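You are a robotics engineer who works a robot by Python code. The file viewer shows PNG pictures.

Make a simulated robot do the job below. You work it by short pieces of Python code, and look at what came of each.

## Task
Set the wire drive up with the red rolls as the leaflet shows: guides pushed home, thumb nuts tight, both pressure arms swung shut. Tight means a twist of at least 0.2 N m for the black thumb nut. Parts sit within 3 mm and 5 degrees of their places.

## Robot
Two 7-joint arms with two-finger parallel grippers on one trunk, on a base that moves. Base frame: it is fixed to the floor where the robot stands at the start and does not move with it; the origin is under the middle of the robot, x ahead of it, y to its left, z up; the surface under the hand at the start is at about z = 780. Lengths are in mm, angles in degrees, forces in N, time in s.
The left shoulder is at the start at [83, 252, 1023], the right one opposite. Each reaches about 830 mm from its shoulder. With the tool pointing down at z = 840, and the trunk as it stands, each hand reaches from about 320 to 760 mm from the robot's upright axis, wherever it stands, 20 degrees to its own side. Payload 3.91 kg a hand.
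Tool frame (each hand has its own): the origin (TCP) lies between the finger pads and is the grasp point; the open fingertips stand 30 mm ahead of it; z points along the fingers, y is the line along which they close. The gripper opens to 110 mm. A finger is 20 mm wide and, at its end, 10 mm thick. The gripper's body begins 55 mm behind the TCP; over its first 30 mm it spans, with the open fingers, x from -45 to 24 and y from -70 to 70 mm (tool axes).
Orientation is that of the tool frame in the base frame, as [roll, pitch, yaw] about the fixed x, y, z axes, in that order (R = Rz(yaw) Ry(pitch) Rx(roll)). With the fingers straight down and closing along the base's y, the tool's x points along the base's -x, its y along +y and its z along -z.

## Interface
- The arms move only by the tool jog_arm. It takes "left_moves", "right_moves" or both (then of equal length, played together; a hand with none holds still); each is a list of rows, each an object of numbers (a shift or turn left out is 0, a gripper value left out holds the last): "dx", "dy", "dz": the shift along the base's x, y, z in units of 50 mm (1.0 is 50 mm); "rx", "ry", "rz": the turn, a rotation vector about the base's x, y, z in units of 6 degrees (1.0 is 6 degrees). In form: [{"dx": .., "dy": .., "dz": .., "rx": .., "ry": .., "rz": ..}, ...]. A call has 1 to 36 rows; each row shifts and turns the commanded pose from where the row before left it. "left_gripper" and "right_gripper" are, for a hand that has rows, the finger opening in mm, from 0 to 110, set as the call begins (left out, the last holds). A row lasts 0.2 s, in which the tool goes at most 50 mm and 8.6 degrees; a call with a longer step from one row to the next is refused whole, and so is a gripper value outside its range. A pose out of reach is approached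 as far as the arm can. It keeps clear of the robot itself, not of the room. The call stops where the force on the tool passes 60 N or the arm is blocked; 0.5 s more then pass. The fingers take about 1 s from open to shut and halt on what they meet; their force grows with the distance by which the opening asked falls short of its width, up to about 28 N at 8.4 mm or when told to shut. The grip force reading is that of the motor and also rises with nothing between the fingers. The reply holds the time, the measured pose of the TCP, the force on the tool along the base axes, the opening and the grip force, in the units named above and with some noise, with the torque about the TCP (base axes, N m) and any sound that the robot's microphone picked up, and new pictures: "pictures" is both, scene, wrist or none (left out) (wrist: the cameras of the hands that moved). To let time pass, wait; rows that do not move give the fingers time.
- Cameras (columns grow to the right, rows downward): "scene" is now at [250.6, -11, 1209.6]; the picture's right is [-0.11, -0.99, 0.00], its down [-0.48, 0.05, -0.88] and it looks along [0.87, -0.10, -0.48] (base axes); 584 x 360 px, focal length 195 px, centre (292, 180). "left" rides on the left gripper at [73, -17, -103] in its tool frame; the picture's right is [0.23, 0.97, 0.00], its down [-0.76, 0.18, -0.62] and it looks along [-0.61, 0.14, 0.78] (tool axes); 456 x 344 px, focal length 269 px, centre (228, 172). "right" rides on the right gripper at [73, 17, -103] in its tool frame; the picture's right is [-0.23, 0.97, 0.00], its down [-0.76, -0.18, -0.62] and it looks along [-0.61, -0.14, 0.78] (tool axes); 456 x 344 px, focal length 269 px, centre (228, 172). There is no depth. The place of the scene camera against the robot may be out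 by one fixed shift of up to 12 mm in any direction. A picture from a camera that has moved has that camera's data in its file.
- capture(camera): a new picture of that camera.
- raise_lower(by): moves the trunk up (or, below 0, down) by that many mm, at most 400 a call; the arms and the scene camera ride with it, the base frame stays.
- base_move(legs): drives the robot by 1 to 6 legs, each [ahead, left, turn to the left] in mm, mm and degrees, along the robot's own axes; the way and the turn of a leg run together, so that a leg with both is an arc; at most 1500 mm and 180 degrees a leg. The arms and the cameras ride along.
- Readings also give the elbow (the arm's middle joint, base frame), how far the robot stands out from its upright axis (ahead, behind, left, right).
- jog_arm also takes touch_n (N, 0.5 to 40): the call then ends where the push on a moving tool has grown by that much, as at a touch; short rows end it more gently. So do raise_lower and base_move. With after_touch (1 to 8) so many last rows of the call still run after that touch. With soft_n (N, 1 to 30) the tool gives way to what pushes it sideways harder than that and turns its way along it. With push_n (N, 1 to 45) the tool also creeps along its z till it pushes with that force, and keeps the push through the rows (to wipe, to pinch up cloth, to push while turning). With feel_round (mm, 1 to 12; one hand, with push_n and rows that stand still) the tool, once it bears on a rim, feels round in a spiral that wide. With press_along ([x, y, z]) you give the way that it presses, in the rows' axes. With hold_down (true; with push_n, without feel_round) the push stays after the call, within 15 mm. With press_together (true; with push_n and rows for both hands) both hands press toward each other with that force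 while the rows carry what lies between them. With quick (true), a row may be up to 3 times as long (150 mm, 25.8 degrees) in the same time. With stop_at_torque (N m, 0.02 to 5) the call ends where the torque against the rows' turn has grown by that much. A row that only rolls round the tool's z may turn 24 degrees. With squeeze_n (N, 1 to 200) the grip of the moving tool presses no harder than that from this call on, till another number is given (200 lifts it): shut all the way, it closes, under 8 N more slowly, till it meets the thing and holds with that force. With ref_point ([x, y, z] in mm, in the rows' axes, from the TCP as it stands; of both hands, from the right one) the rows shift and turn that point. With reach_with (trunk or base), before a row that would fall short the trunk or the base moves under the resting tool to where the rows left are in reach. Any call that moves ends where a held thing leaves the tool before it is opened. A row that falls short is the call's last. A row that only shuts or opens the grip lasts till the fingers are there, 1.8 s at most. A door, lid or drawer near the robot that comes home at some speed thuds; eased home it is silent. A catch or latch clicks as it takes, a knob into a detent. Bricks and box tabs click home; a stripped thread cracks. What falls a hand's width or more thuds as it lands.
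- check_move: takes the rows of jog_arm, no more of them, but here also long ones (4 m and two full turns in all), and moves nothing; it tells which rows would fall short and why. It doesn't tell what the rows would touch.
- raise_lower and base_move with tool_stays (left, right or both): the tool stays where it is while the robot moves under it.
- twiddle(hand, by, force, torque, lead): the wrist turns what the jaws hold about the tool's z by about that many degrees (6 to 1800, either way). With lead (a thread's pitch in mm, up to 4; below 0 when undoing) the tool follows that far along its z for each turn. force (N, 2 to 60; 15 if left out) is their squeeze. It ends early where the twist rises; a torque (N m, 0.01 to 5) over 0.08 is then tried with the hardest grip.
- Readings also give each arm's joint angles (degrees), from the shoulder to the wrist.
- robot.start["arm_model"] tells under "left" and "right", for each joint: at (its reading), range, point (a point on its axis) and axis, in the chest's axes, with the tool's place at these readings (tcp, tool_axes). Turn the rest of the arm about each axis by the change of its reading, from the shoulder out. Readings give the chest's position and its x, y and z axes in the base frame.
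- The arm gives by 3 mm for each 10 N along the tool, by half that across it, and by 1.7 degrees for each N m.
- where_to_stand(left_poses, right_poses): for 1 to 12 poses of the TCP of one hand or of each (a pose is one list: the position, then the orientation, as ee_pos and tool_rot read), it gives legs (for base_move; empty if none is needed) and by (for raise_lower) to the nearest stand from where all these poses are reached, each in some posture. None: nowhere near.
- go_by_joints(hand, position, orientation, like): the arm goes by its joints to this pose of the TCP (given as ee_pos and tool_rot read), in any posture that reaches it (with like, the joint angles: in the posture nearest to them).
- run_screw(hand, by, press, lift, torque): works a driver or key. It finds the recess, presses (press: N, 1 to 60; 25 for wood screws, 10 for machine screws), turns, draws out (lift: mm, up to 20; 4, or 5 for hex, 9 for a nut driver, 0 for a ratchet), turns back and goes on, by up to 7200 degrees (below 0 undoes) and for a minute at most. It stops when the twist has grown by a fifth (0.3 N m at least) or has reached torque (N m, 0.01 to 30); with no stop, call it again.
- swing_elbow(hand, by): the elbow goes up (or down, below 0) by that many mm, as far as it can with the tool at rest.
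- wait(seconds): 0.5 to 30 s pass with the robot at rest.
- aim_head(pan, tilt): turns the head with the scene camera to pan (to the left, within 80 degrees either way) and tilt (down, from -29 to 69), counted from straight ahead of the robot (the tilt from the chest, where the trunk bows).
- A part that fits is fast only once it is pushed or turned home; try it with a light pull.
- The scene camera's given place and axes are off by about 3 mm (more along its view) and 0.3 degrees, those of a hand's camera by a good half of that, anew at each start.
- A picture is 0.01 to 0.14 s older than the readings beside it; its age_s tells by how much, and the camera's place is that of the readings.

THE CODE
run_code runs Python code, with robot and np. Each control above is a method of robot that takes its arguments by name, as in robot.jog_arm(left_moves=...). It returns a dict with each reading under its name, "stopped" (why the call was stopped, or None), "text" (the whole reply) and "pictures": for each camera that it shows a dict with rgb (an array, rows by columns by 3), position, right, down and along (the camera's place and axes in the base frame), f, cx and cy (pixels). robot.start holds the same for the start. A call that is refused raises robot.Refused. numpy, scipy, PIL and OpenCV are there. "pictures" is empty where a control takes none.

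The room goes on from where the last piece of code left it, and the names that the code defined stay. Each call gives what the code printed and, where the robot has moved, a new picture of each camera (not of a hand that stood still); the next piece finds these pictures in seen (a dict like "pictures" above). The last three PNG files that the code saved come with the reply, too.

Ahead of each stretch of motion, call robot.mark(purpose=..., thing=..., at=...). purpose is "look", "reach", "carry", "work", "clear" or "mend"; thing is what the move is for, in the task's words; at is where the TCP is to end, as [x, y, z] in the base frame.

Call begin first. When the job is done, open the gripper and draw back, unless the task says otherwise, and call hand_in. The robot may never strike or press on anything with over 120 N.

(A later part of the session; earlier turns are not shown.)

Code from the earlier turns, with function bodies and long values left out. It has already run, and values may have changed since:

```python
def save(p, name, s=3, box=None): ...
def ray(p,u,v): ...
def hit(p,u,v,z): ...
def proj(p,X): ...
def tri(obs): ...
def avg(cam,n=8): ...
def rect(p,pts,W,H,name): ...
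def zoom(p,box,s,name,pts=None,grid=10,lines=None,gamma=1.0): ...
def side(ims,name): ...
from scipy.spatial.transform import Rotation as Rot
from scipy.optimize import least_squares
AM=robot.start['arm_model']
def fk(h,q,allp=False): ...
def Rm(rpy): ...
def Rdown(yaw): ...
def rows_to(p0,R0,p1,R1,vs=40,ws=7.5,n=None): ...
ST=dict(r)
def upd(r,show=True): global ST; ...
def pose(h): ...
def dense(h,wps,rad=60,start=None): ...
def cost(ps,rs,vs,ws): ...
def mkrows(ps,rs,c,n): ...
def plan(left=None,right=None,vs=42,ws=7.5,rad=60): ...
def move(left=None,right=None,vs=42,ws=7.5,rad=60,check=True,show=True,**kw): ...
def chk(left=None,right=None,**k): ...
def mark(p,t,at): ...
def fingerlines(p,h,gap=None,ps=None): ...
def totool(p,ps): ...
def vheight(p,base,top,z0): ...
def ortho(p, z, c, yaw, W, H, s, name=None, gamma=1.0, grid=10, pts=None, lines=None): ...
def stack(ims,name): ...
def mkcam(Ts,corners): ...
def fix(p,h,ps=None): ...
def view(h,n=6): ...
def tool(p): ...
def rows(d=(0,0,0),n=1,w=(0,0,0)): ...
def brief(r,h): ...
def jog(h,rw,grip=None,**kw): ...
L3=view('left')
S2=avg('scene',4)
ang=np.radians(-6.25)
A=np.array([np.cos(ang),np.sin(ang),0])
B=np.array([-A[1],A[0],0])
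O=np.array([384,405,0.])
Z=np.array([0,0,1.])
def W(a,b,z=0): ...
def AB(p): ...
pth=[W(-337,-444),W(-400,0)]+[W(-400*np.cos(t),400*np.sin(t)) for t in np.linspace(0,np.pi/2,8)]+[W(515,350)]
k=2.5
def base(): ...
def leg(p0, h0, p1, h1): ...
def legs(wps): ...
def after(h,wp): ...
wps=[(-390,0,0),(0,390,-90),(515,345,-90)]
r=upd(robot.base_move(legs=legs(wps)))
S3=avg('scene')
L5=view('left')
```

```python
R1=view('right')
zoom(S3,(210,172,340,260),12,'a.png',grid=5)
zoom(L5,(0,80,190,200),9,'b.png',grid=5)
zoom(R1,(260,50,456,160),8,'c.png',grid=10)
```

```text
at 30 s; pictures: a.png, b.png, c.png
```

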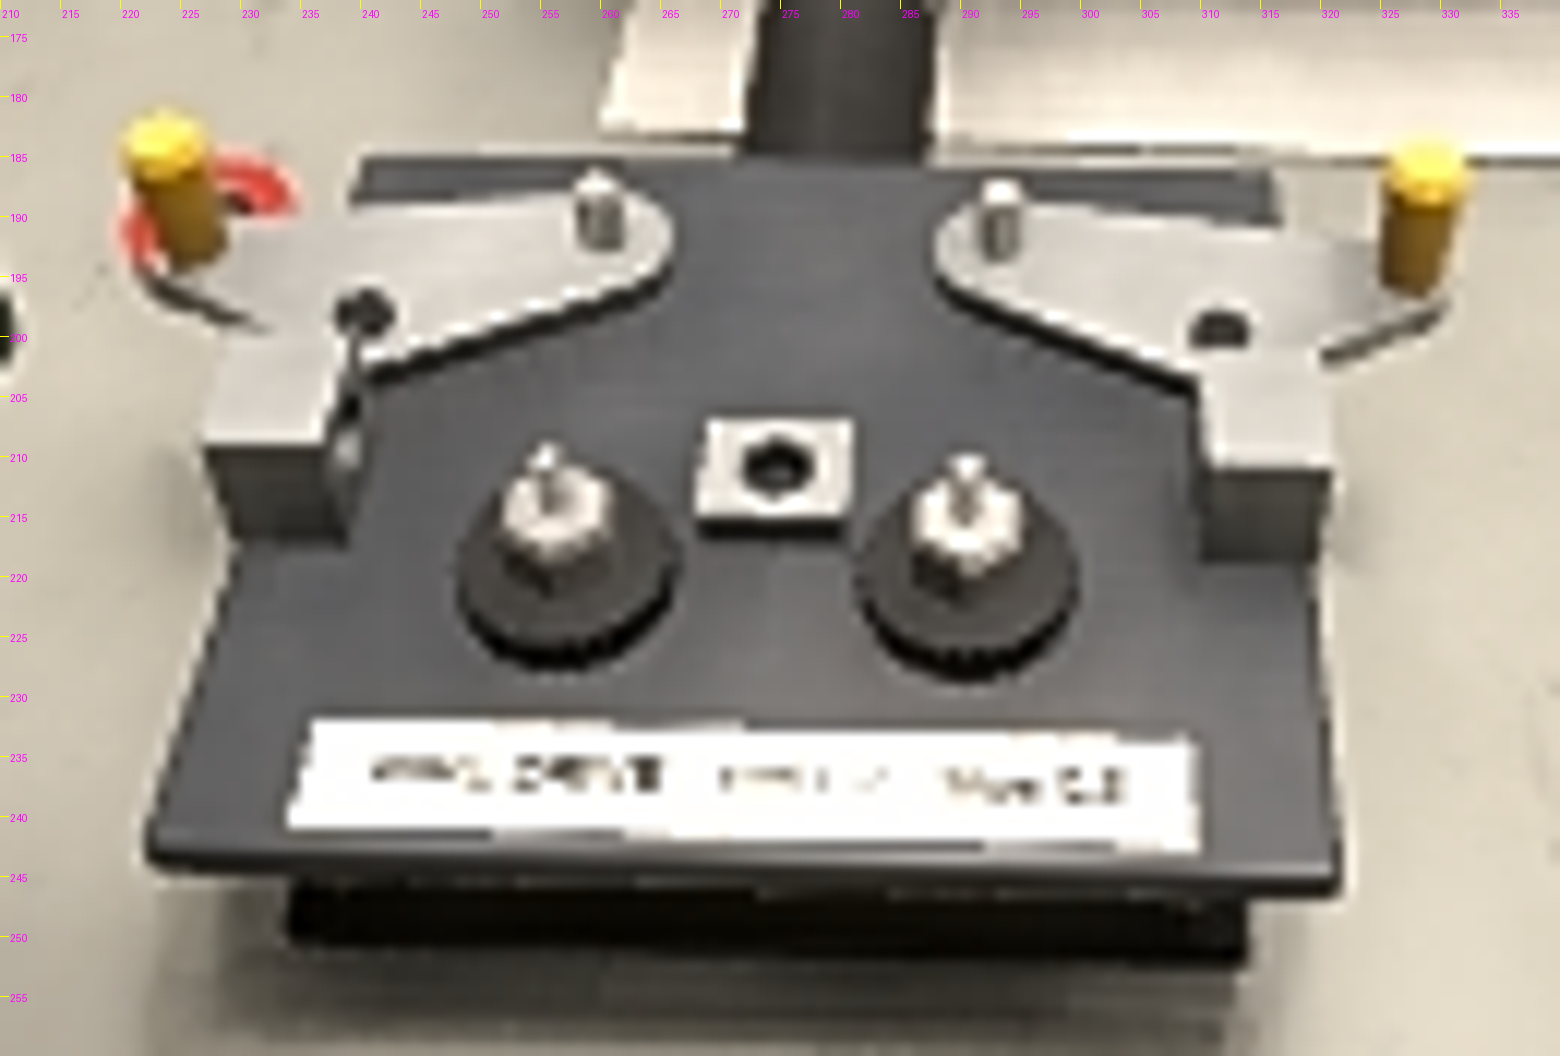

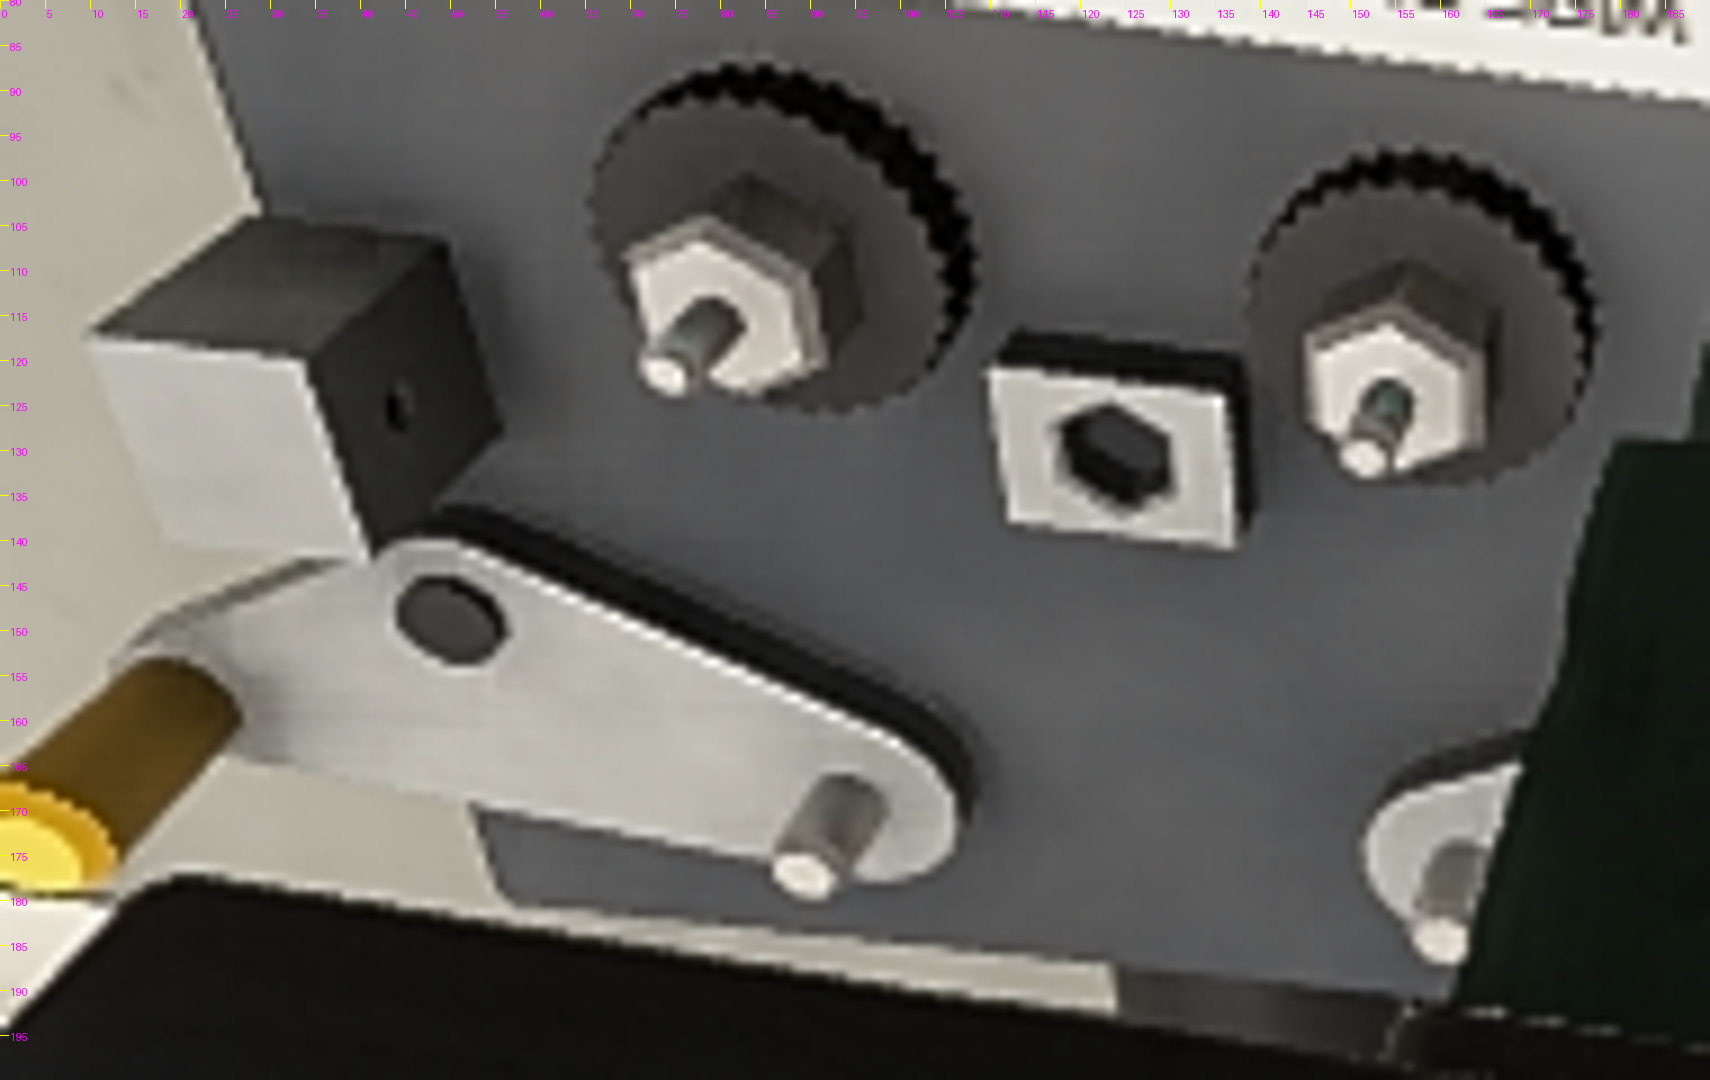

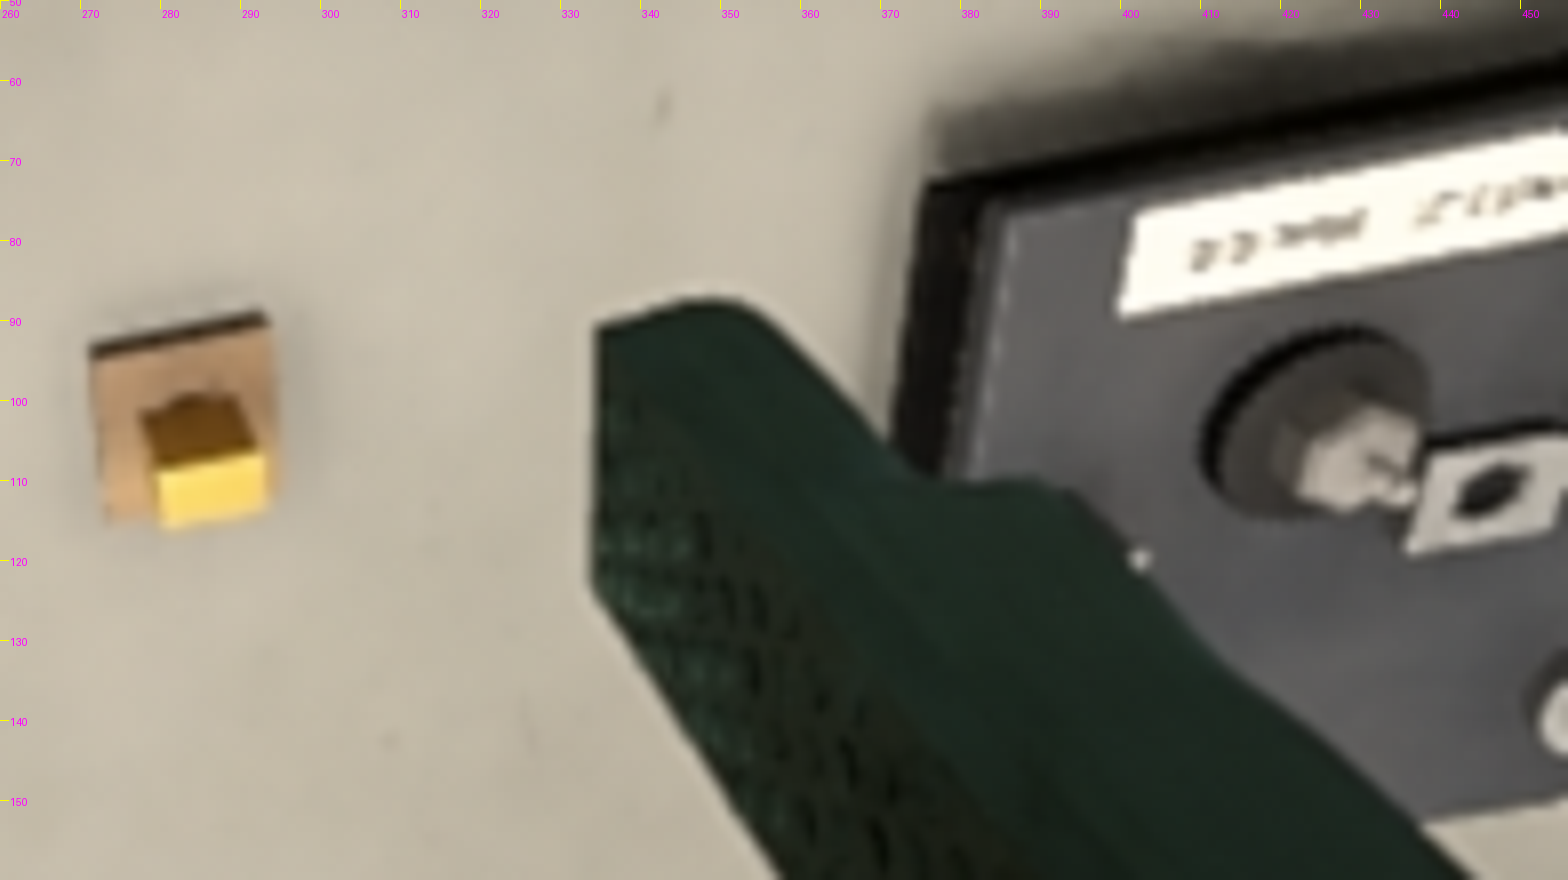

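```python
def T(n,*obs):
    X,e=tri(obs);print(n,AB(X),[x.tolist() for x in e]);return X
T('label RF',(L5,35.7,49.5),(R1,401.8,76.7),(S3,310,242.7))
T('label RB',(L5,42,71.5),(R1,399.8,89.5),(S3,309.5,233.6))
T('label LF',(L5,199,72.3),(S3,234,240.7))
T('label LB',(L5,197.8,91.8),(S3,236,231.8))
T('socket',(L5,124,130.8),(R1,446.3,111),(S3,274.7,211))
T('socket LR',(L5,124,130.8),(R1,446.3,111))
T('socket RB',(L5,112,138),(R1,435.5,119.3),(S3,281,207))
T('stud R',(L5,74,121.7),(R1,435,111.7),(S3,290.7,210.8))
T('stud R LR',(L5,74,121.7),(R1,435,111.7))
T('stud L',(L5,151.6,130.8),(S3,255.3,210))
T('out blk RF',(L5,9.5,116.8),(S3,321,211))
T('out blk LF',(L5,33.7,119.8),(S3,311,210.8))
T('out blk LF bot',(L5,49.7,107),(S3,310,218.6))
T('pivot R',(L5,50.2,148.7),(S3,311.7,199.6))
T('pin R',(L5,89.5,177.2),(S3,293.4,188.2))
T('pin L',(L5,160.2,184.5),(S3,259.6,187.6))
T('knob L',(L5,230.5,197.3),(S3,223.6,183.6))
T('knob R',(L5,2,175.8),(S3,328.9,185.8))
T('in blk LF',(L5,217,140.8),(S3,227,208.8))
T('brass',(R1,286.5,111.3),(S3,1171/3,707/3))
T('red',(L5,242,189.8),(S3,227.4,189.6))
T('stand',(L5,340,145),(S3,500/3,655/3))
T('stand top',(L5,383,220),(S3,415/3,515/3))
ortho(L5,850,W(530,-170)[:2],-6.25+180,260,170,6,'a.png')
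```

```text
label RF [469.6 -99.  838. ] [[1.9, -3.7], [-0.2, -1.3], [0.6, -2.8]]
label RB [ 469.7 -119.2  838.7] [[1.7, -3.2], [-0.2, -1.3], [0.6, -2.7]]
label LF [620.6 -99.4 838. ] [[2.6, -3.9], [1.3, -2.0]]
label LB [ 620.6 -117.9  841. ] [[2.3, -3.6], [1.1, -1.9]]
socket [ 544.8 -169.   848.4] [[1.7, -3.1], [0.0, -0.8], [0.7, -2.2]]
socket LR [ 543.7 -170.3  850.9] [[0.1, -1.0], [0.1, 0.7]]
socket RB [ 531.1 -180.3  849. ] [[1.8, -2.5], [0.1, -1.2], [0.8, -2.2]]
stud R [ 508.7 -149.2  874.3] [[2.0, -3.3], [0.0, -1.1], [0.8, -2.4]]
stud R LR [ 507.7 -150.5  876.7] [[0.1, -0.9], [0.0, 0.6]]
stud L [ 581.4 -146.6  877.3] [[1.8, -4.1], [0.7, -2.0]]
out blk RF [ 445.8 -153.9  868.5] [[1.8, -4.7], [0.5, -2.3]]
out blk LF [ 466.5 -155.2  867.1] [[1.7, -4.6], [0.5, -2.2]]
out blk LF bot [ 466.8 -155.8  838.5] [[1.5, -3.8], [0.5, -1.9]]
pivot R [ 461.5 -200.6  851.5] [[1.2, -3.6], [0.3, -1.8]]
pin R [ 504.7 -224.6  865. ] [[1.1, -3.8], [0.2, -1.9]]
pin L [ 584.9 -223.2  867.2] [[1.0, -3.6], [0.3, -1.8]]
knob L [ 666.2 -219.2  882. ] [[0.9, -3.2], [0.4, -1.6]]
knob R [ 423.1 -218.5  881.5] [[1.6, -5.1], [0.2, -2.4]]
in blk LF [ 644.4 -156.7  866.8] [[1.7, -3.2], [0.8, -1.6]]
brass [ 294.7 -128.3  817.2] [[-0.6, -2.1], [-0.5, -1.8]]
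red [ 692.9 -283.4  797.3] [[0.7, -1.9], [0.3, -1.0]]
stand [ 812.4 -182.8  798.1] [[3.9, -3.4], [2.3, -1.9]]
stand top [ 739.2 -115.4  999.5] [[2.4, -2.1], [1.0, -0.8]]
at 30 s; pictures: a.png
```

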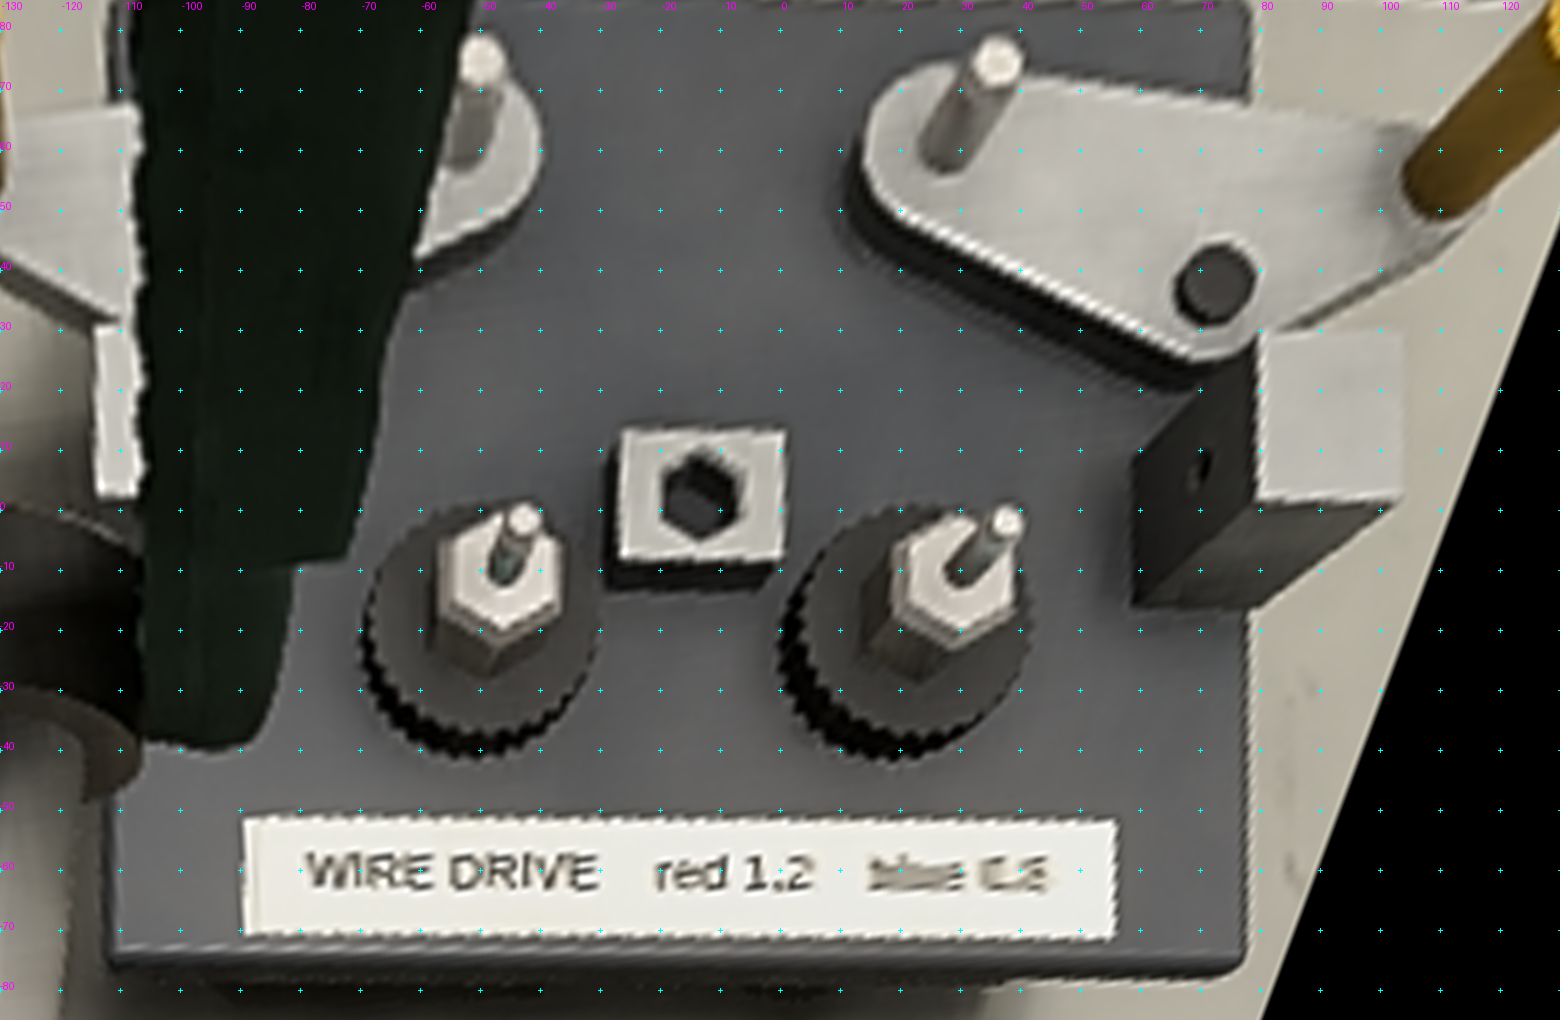

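```python
def ik(h,pos,R,q0,elz=None,wq=0.02):
    C=np.array(ST['chest axes']).T;cp=np.array(ST['chest position']);rg=np.array(AM[h]['range'])
    def f(q):
        p,Rt,pts=fk(h,q,True)
        e=np.r_[C@p+cp-pos,3*np.degrees(Rot.from_matrix(C@Rt@R.T).as_rotvec()),wq*(q-q0)]
        if elz is not None:e=np.r_[e,0.1*((C@pts[3]+cp)[2]-elz)]
        return e
    s=least_squares(f,np.clip(q0,rg[:,0]+1,rg[:,1]-1),bounds=(rg[:,0],rg[:,1]))
    return s.x,round(np.linalg.norm(s.fun[:6]),1),AB(C@fk(h,s.x,True)[2][3]+cp)
def RB(y): return Rdown(y-6.25)   # yaw in bench frame
print(ST['chest axes'])
for q0 in([128,41,94,109,88,-87,61],[128,41,94,109,-92,87,-61],[128,41,94,109,-92,-87,-61],ST['right_joint angles']):
    for tgt in(W(294,-129,920),W(544,-170,900)):
        print(q0,ik('right',tgt,RB(-90),np.array(q0,float)))
print(chk(right=[(W(294,-129,920),RB(-90)),(W(294,-129,838),None),(W(294,-129,950),None),(W(544,-170,950),None),(W(544,-170,895),None)]))
print(chk(left=[(W(655,-145,940),RB(0)),(W(706,-170,886),None),(W(655,-170,886),None)]))
```

```text
[[-0.0795, -0.8201, -0.5667], [0.9953, -0.0964, -0.0002], [-0.0545, -0.564, 0.824]]
[128, 41, 94, 109, 88, -87, 61] (array([ 133.7,  -23. ,  147. ,   25.2,  164. , -115. ,    2. ]), np.float64(235.0), array([ 368.1,  -44.2, 1047.3]))
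[128, 41, 94, 109, 88, -87, 61] (array([ 122.3,  -23. ,  147. ,    2. ,  164. , -115. ,   12.9]), np.float64(282.3), array([368.1, -43. , 985.1]))
[128, 41, 94, 109, -92, 87, -61] (array([ 132. ,  -23. ,  147. ,  144. , -164. ,  115. ,   42.1]), np.float64(302.3), array([ 368.1,  -44.8, 1037.8]))
[128, 41, 94, 109, -92, 87, -61] (array([ 112.8,   -0.4,  -61.5,   79.2, -108.4,  115. , -106.8]), np.float64(0.0), array([281.8, -61.2, 968.9]))
[128, 41, 94, 109, -92, -87, -61] (array([ 170. ,  -23. ,  147. ,   96.1, -131.2,  -77.4,  -39.2]), np.float64(72.7), array([ 367.2,   31.3, 1227.6]))
[128, 41, 94, 109, -92, -87, -61] (array([ 131. ,  -23. ,  147. ,    2. , -128.2, -113.1,   26.6]), np.float64(106.2), array([ 368.1,  -45. , 1032.5]))
[35.6, 134.2, 39.0, 113.7, 146.5, -98.4, 44.2] (array([ -4.6, 147. ,  39.4, 112. , 125.6, -63.4,  51.9]), np.float64(0.0), array([  86.6,   64.3, 1232.1]))
[35.6, 134.2, 39.0, 113.7, 146.5, -98.4, 44.2] (array([-48.8, 147. ,  90. , 110.1,  93.9, -65.6,  78.5]), np.float64(109.8), array([  96.9,  -28.3, 1056.7]))
right hand would fall short: row 9, 10, 11, 12, 13 (row 9: joint 2 at its end (1 is at the shoulder); short by 6.0 mm and 0.0 degrees; another posture of the arm reaches the last pose; with reach_with the robot looks for a place from which the rows are in reach)
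every row is in reach
at 30 s; pictures: scene
```

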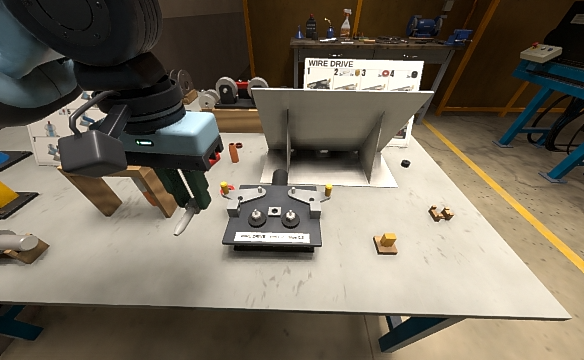

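```python
qn,e,el=ik('right',W(294,-129,920),RB(-90),np.array([110,60,-70,109,100,-87,50.]));print(qn,e,el)
print(ik('right',W(544,-170,900),RB(-90),qn))
C=np.array(ST['chest axes']).T;cp=np.array(ST['chest position']);q0=np.array(ST['right_joint angles'])
for t in np.linspace(0,1,7):
    p,R,pts=fk('right',q0+(qn-q0)*t,True);print(AB(C@p+cp),AB(C@pts[3]+cp),np.round((C@R)[:,2],2).tolist())
mark("carry","white inlet guide",W(706,-170,886))
rw=plan(left=[(W(655,-145,940),RB(0))])['left_moves']
r=jog('left',rw+rows(n=1))
L6=view('left');zoom(L6,(0,0,456,250),3.5,'a.png',grid=20)
```

```text
[ 124.3   46.2  -74.1  112.    95.9 -104.6   67.2] 0.0 [  32.2   13.2 1029.5]
(array([ 126.1,    4.3,  -80.1,   79.2,   89.6, -100.1,   75.8]), np.float64(0.0), array([ 258.1,  -66.6, 1036.4]))
[ 224.4   21.3 1147.8] [  24.2  245.6 1268.3] [-0.0, -0.0, -1.0]
[ 128.5   15.8 1124.5] [ -35.4  283.8 1196.5] [0.14, -0.1, -0.99]
[  78.3    1.5 1065.9] [ -72.4  281.2 1111.6] [0.28, -0.13, -0.95]
[ 85.2 -32.  999.9] [ -83.2  237.3 1037.1] [0.38, -0.09, -0.92]
[140.3 -74.4 951.3] [-67.3 164.1 993.4] [0.39, -0.01, -0.92]
[ 219.3 -108.6  927. ] [-27.2  82.  991.3] [0.26, 0.04, -0.96]
[ 294. -129.  920.] [  32.2   13.2 1029.5] [0.0, -0.0, -1.0]
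left 32.8 pos [1019.2, 189.8, 940.5] rot [-179.9, 0.0, 173.4] F [-0.5, 0.1, 0.6] mF None T [-0.04, 0.0, 0.01] gap 20.6 grip 28.2 q [145.2, 35.3, -97.8, 103.8, 107.4, -90.2, 156.4] ["left joints allow a turn about the tool's z of: [330.0, -20.0]"] stopped: None
at 33 s; pictures: scene, left, a.png
```

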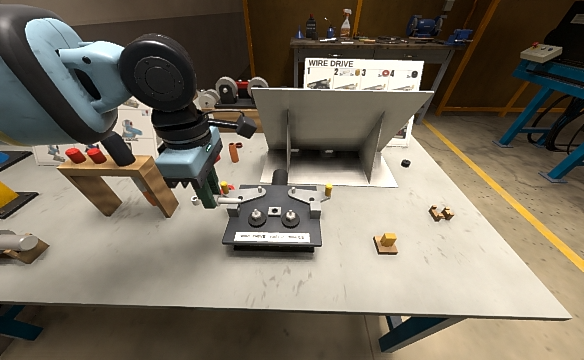

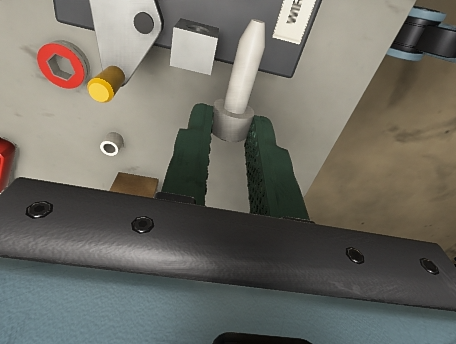

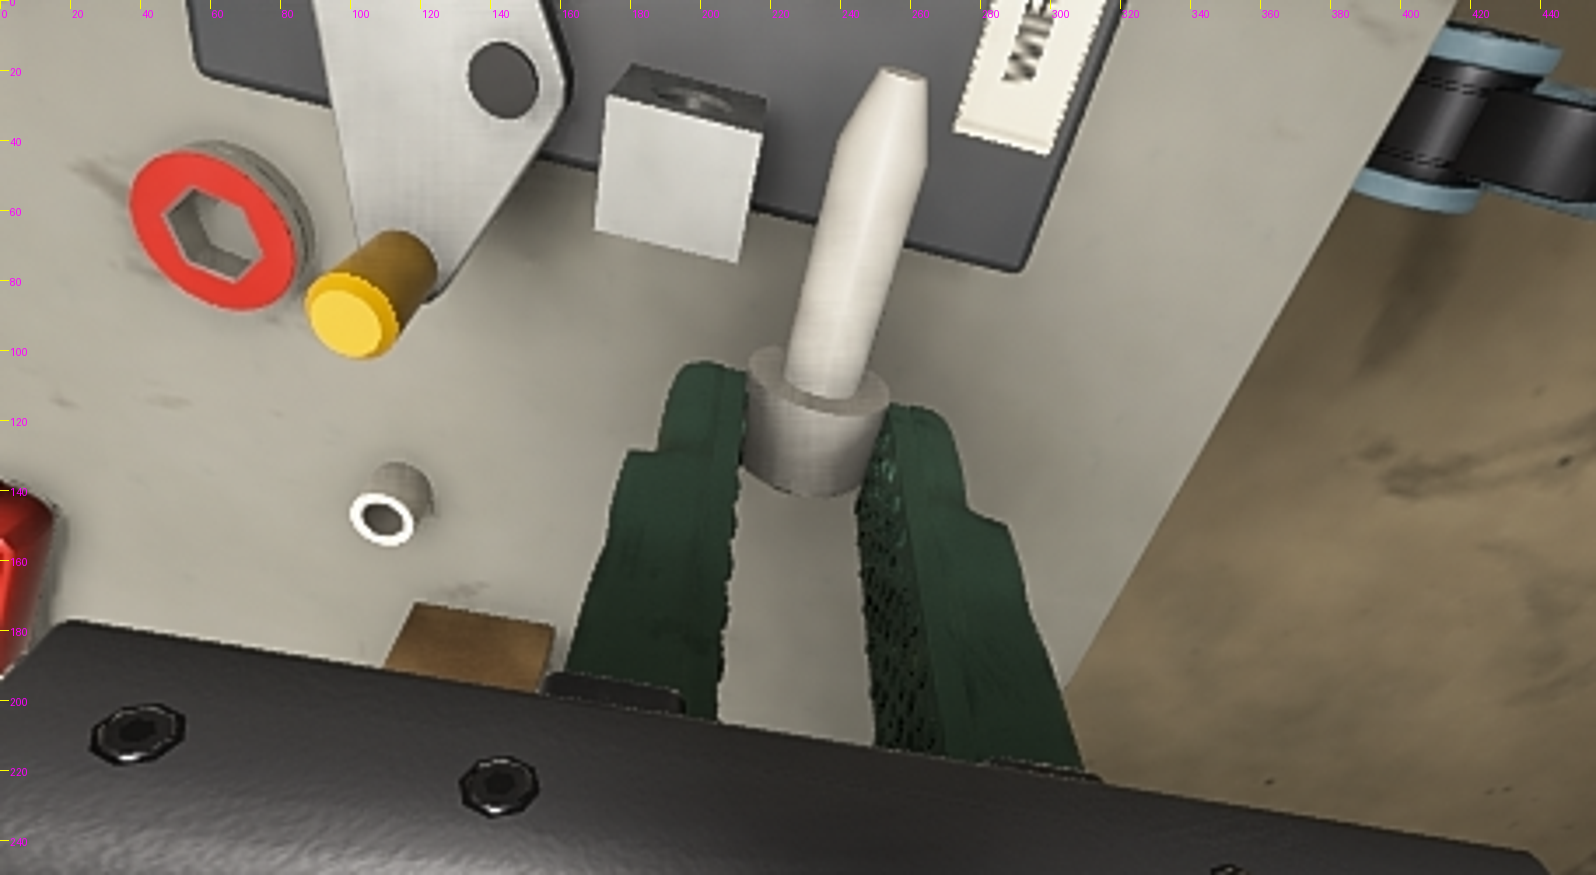

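```python
S4=avg('scene')
side([zoom(L6,(162,10,228,82),12,None,grid=5),zoom(L5,(200,130,255,205),11,None,grid=5)],'a.png')
side([zoom(L5,(5,98,60,148),14,None,grid=5,gamma=0.5),zoom(S4,(195,180,250,230),14,None,grid=5,gamma=0.8)],'b.png')
T('label LF',(L5,199,72.3),(L6,299.5,44))
T('label LB',(L5,197.8,91.8),(L6,272.5,37.5))
T('knob L',(L5,230.5,197.3),(L6,99.2,91.8))
T('in blk LF',(L5,217,140.8),(L6,210.7,75))
T('in blk LB',(L5,214.7,162),(L6,169.8,65.7))
T('red',(L5,242,189.8),(L6,60.5,66.7))
T('ring',(L5,298.5,177.7),(L6,109,148.4))
```

```text
label LF [ 618.4 -102.7  840.1] [[-0.2, -0.1], [-0.2, 0.2]]
label LB [ 618.5 -122.5  839.8] [[-0.0, -0.0], [-0.1, 0.1]]
knob L [ 666.3 -227.3  878.7] [[0.0, 0.0], [0.0, -0.0]]
in blk LF [ 643.3 -159.8  868.6] [[0.2, 0.2], [0.2, -0.3]]
in blk LB [ 643.4 -186.3  869.2] [[-0.0, -0.0], [-0.0, 0.1]]
red [ 694.8 -296.8  787.2] [[0.2, 0.2], [0.3, -0.4]]
ring [ 772.5 -253.8  795.8] [[0.2, 0.3], [0.3, -0.4]]
at 33 s; pictures: a.png, b.png
```

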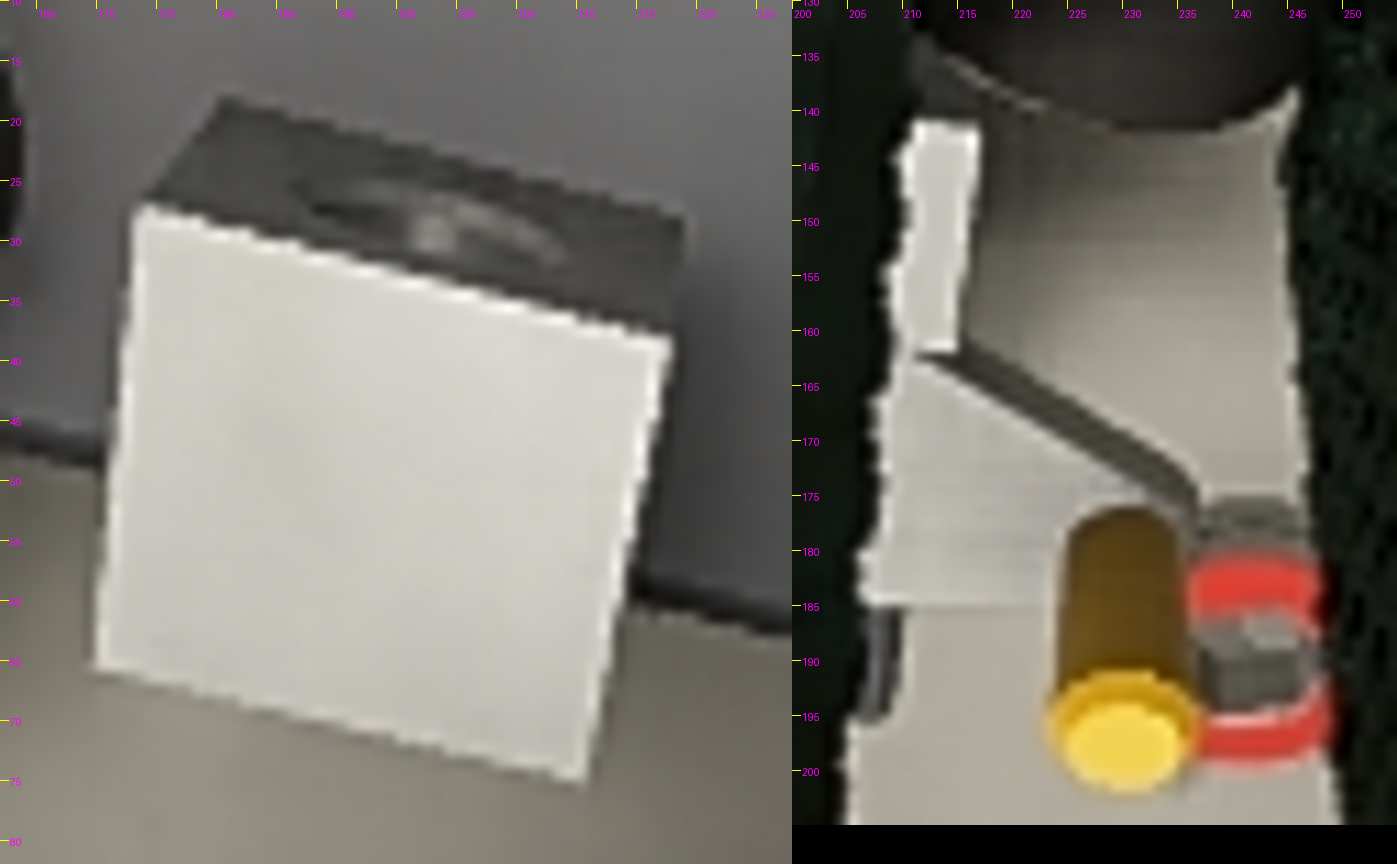

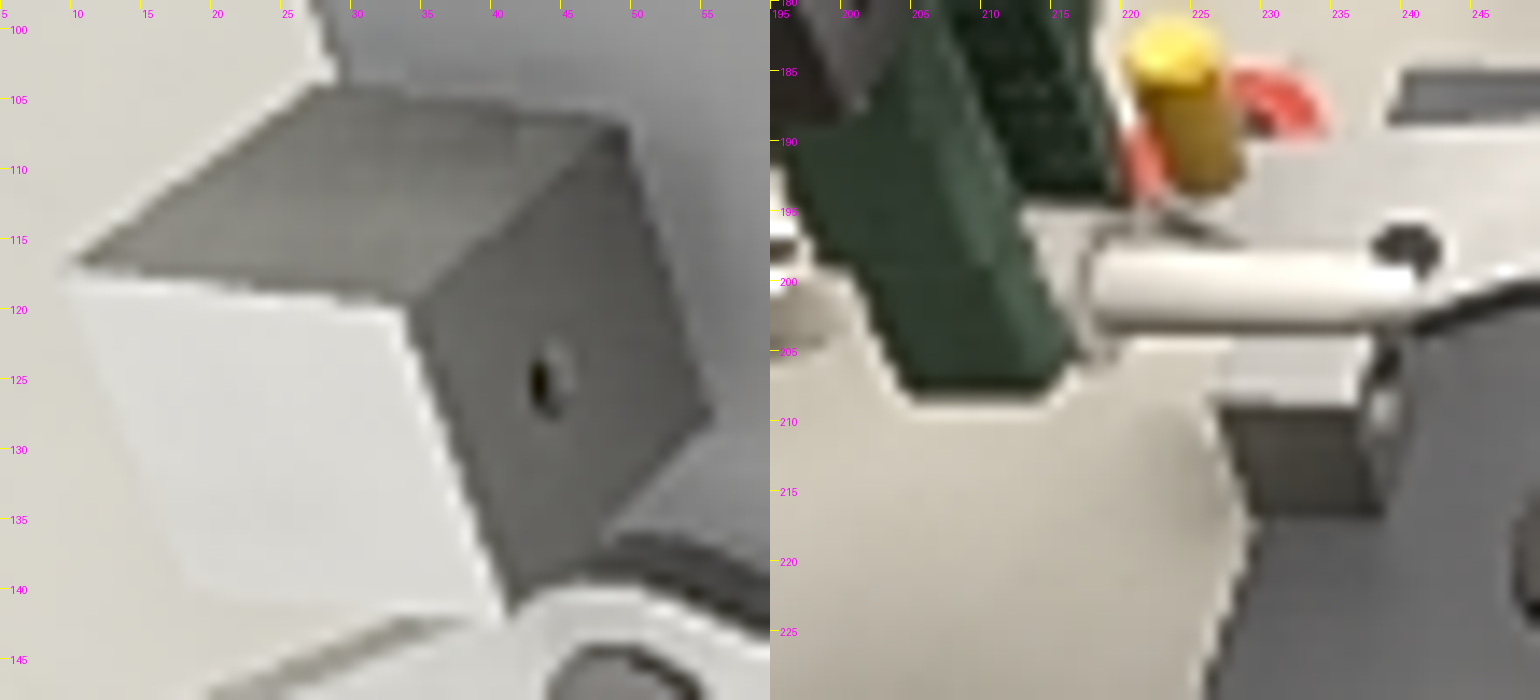

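```python
def hitpl(p,u,v,P,n):
    d=ray(p,u,v);o=np.array(p['position']);return o+d*((P-o)@n)/(d@n)
top=[hit(L6,u,v,869) for u,v in[(173.4,26.8),(218,38.3),(210.8,75.3),(169.7,65.7)]];print([AB(x) for x in top])
print('inlet hole',AB(hitpl(L6,198,28.3,top[0],A)),AB(hitpl(L6,186,25.3,top[0],A)),AB(hitpl(L6,209.7,31.5,top[0],A)),'bottom',AB(hitpl(L6,180.5,18,top[0],A)),AB(hitpl(L6,219.3,28.3,top[0],A)))
ot=[hit(L5,u,v,869) for u,v in[(9.5,116.8),(33.7,119.8),(41.3,142.3)]];print([AB(x) for x in ot])
print('outlet hole',AB(hitpl(L5,44.4,125.1,ot[1],A)),'bottom',AB(hitpl(L5,49.7,106.8,ot[1],A)),AB(hitpl(L5,56,127.8,ot[1],A)))
print('label',[AB(hit(L5,u,v,840)) for u,v in[(35.7,49.5),(199,72.3),(42,71.5),(197.8,91.8)]])
print('socket',AB(hit(L5,124,130.8,849)))
print(AB(pose('left')[0]))
stack([ortho(tool(L6),28,(30,0),0,80,36,12,gamma=0.8,grid=5),ortho(tool(L3),28,(30,0),0,80,36,12,gamma=0.8,grid=5)],'a.png')
ortho(L6,793,W(693,-295)[:2],-6.25,60,60,12,'b.png',grid=5)
```

```text
[array([ 620.8, -186.2,  869. ]), array([ 621. , -159.6,  869. ]), array([ 643.6, -159.8,  869. ]), array([ 643.4, -186.3,  869. ])]
inlet hole [ 620.8 -172.8  857.1] [ 620.8 -180.3  857.1] [ 620.8 -165.3  857.9] bottom [ 620.8 -186.2  839.7] [ 620.8 -159.7  841.3]
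[array([ 442.6, -159.1,  869. ]), array([ 464.7, -159.3,  869. ]), array([ 464.3, -185.3,  869. ])]
outlet hole [ 464.7 -172.   856.7] bottom [ 464.7 -159.7  839.5] [ 464.7 -184.8  839.7]
label [array([ 468.2, -101.9,  840. ]), array([ 618.5, -102.8,  840. ]), array([ 468. , -122.1,  840. ]), array([ 618.6, -122.4,  840. ])]
socket [ 542.8 -172.8  849. ]
[ 654.9 -144.8  940.5]
at 33 s; pictures: a.png, b.png
```

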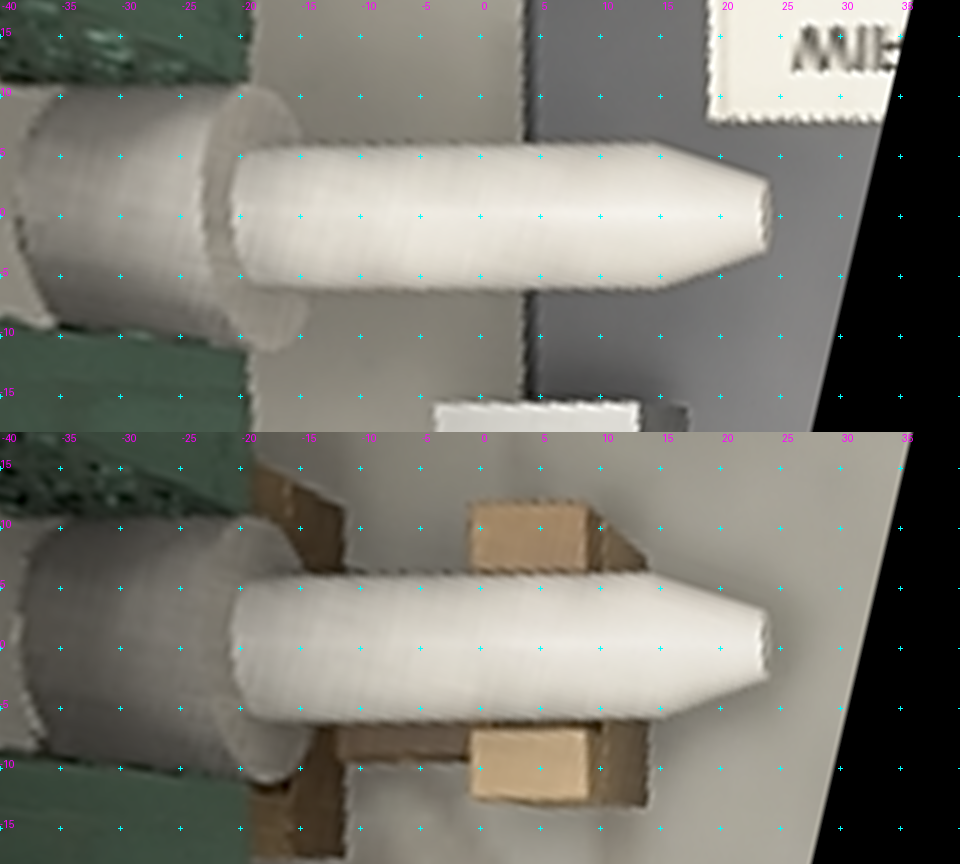

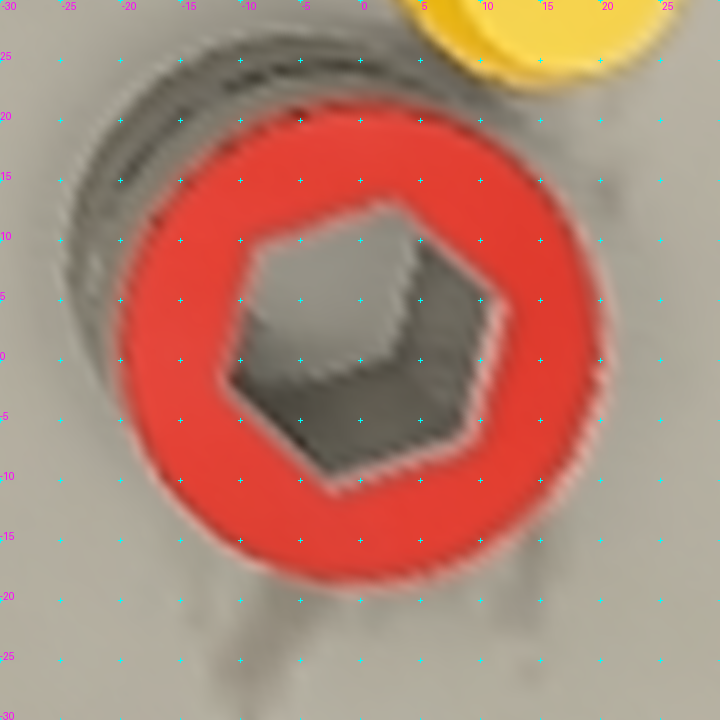

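```python
def go(h,wps,grip=None,still=1,vs=42,ws=7.5,rad=60,check=True,pre=[],post=[],**kw):
    st=None
    if pre:
        p,R=pose(h);p=p+50*np.sum([[x['dx'],x['dy'],x['dz']] for x in pre],0);st=(p,R)
    ps,rs=dense(h,wps,rad,st);c=cost(ps,rs,vs,ws);n=max(1,int(np.ceil(c[-1])));n+=n>=3
    rw=pre+mkrows(ps,rs,c,n)+post+(rows(n=still) if still else [])
    if check:
        t=robot.check_move(**{h+'_moves':rw})['text']
        if 'every row is in reach' not in t: raise RuntimeError('CHECK: '+t)
    r=jog(h,rw,grip,**kw);print('  AB',AB(pose(h)[0]),'yaw',round(yawB(h),1));return r
def yawB(h): R=pose(h)[1];return (np.degrees(np.arctan2(-R[1,0],-R[0,0]))+6.25+180)%360-180
mark("carry","white inlet guide",W(702,-173,885))
r=go('left',[(W(708,-173,918),RB(-0.3)),(W(702,-173,885),None)],vs=25,rad=25)
L7=view('left');S5=avg('scene')
side([zoom(L7,(150,0,330,150),5,None,grid=10),zoom(S5,(180,180,250,235),12,None,grid=5,gamma=0.8)],'a.png')
```

```text
left 34.5 pos [1063.5, 157.1, 885.5] rot [-180.0, 0.0, 173.7] F [0.0, -0.8, 0.2] mF None T [0.0, 0.03, 0.05] gap 20.6 grip 27.9 q [139.7, 40.5, -101.0, 101.7, 101.0, -86.6, 149.1] ["left joints allow a turn about the tool's z of: [320.0, -20.0]"] stopped: None
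  AB [ 702.4 -172.5  885.5] yaw -0.1
at 34 s; pictures: scene, left, a.png
```

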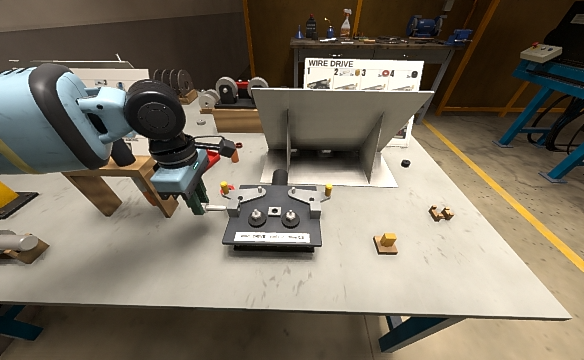

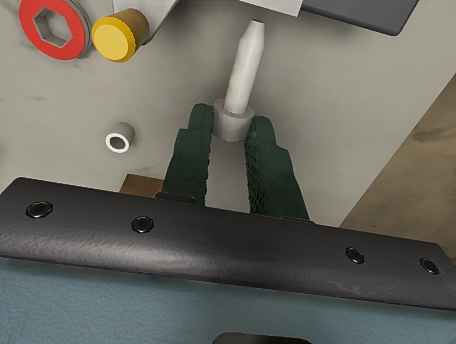

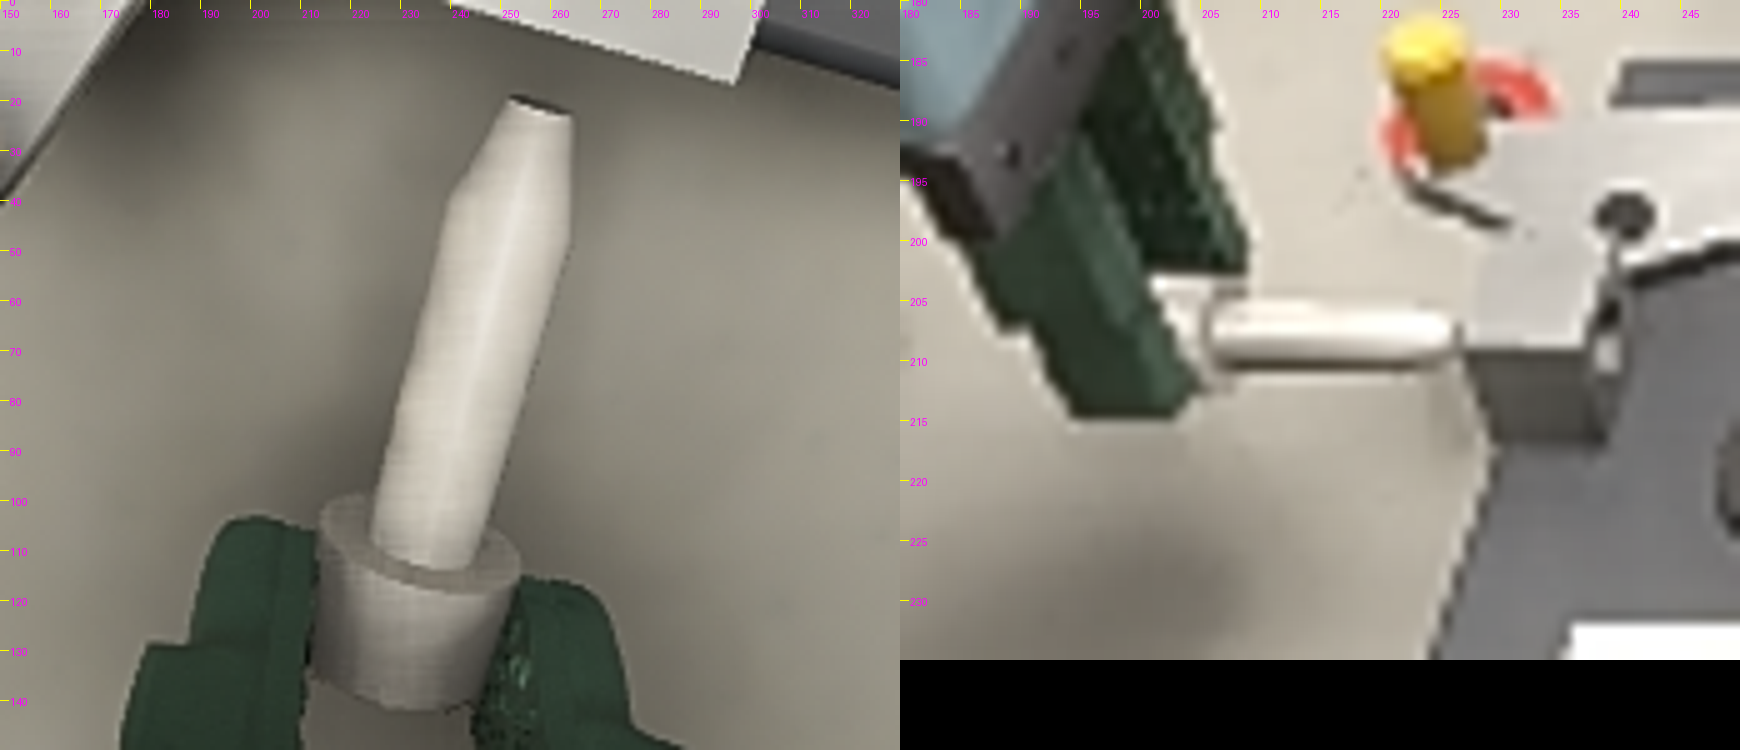

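```python
cn=AB(hit(L7,297,17,869));print(cn)
def V(a=0,b=0,z=0): return A*a+B*b+Z*z
db=(cn[1]-13.25)-AB(pose('left')[0])[1];print(db)
assert abs(db)<2
mark("work","white inlet guide",W(655,-173,885))
r=jog('left',rows(V(-4,db,-0.5),1)+rows(V(-44,0.2,0),12),touch_n=7);print(AB(pose('left')[0]))
L7=view('left');S5=avg('scene')
side([zoom(L7,(150,0,330,150),5,None,grid=10),zoom(S5,(190,180,260,235),12,None,grid=5,gamma=0.8)],'a.png')
```

```text
[ 642.2 -159.6  869. ]
-0.3722575199736866
left 37.5 pos [1016.6, 162.3, 886.4] rot [-180.0, 0.0, 173.8] F [1.1, -0.1, 5.3] mF None T [-0.01, -0.03, 0.0] gap 20.4 grip 28.1 q [138.7, 33.7, -99.5, 99.6, 101.3, -86.6, 153.8] ["left joints allow a turn about the tool's z of: [320.0, -20.0]"] stopped: None
[ 655.3 -172.4  886.4]
at 38 s; pictures: scene, left, a.png
```

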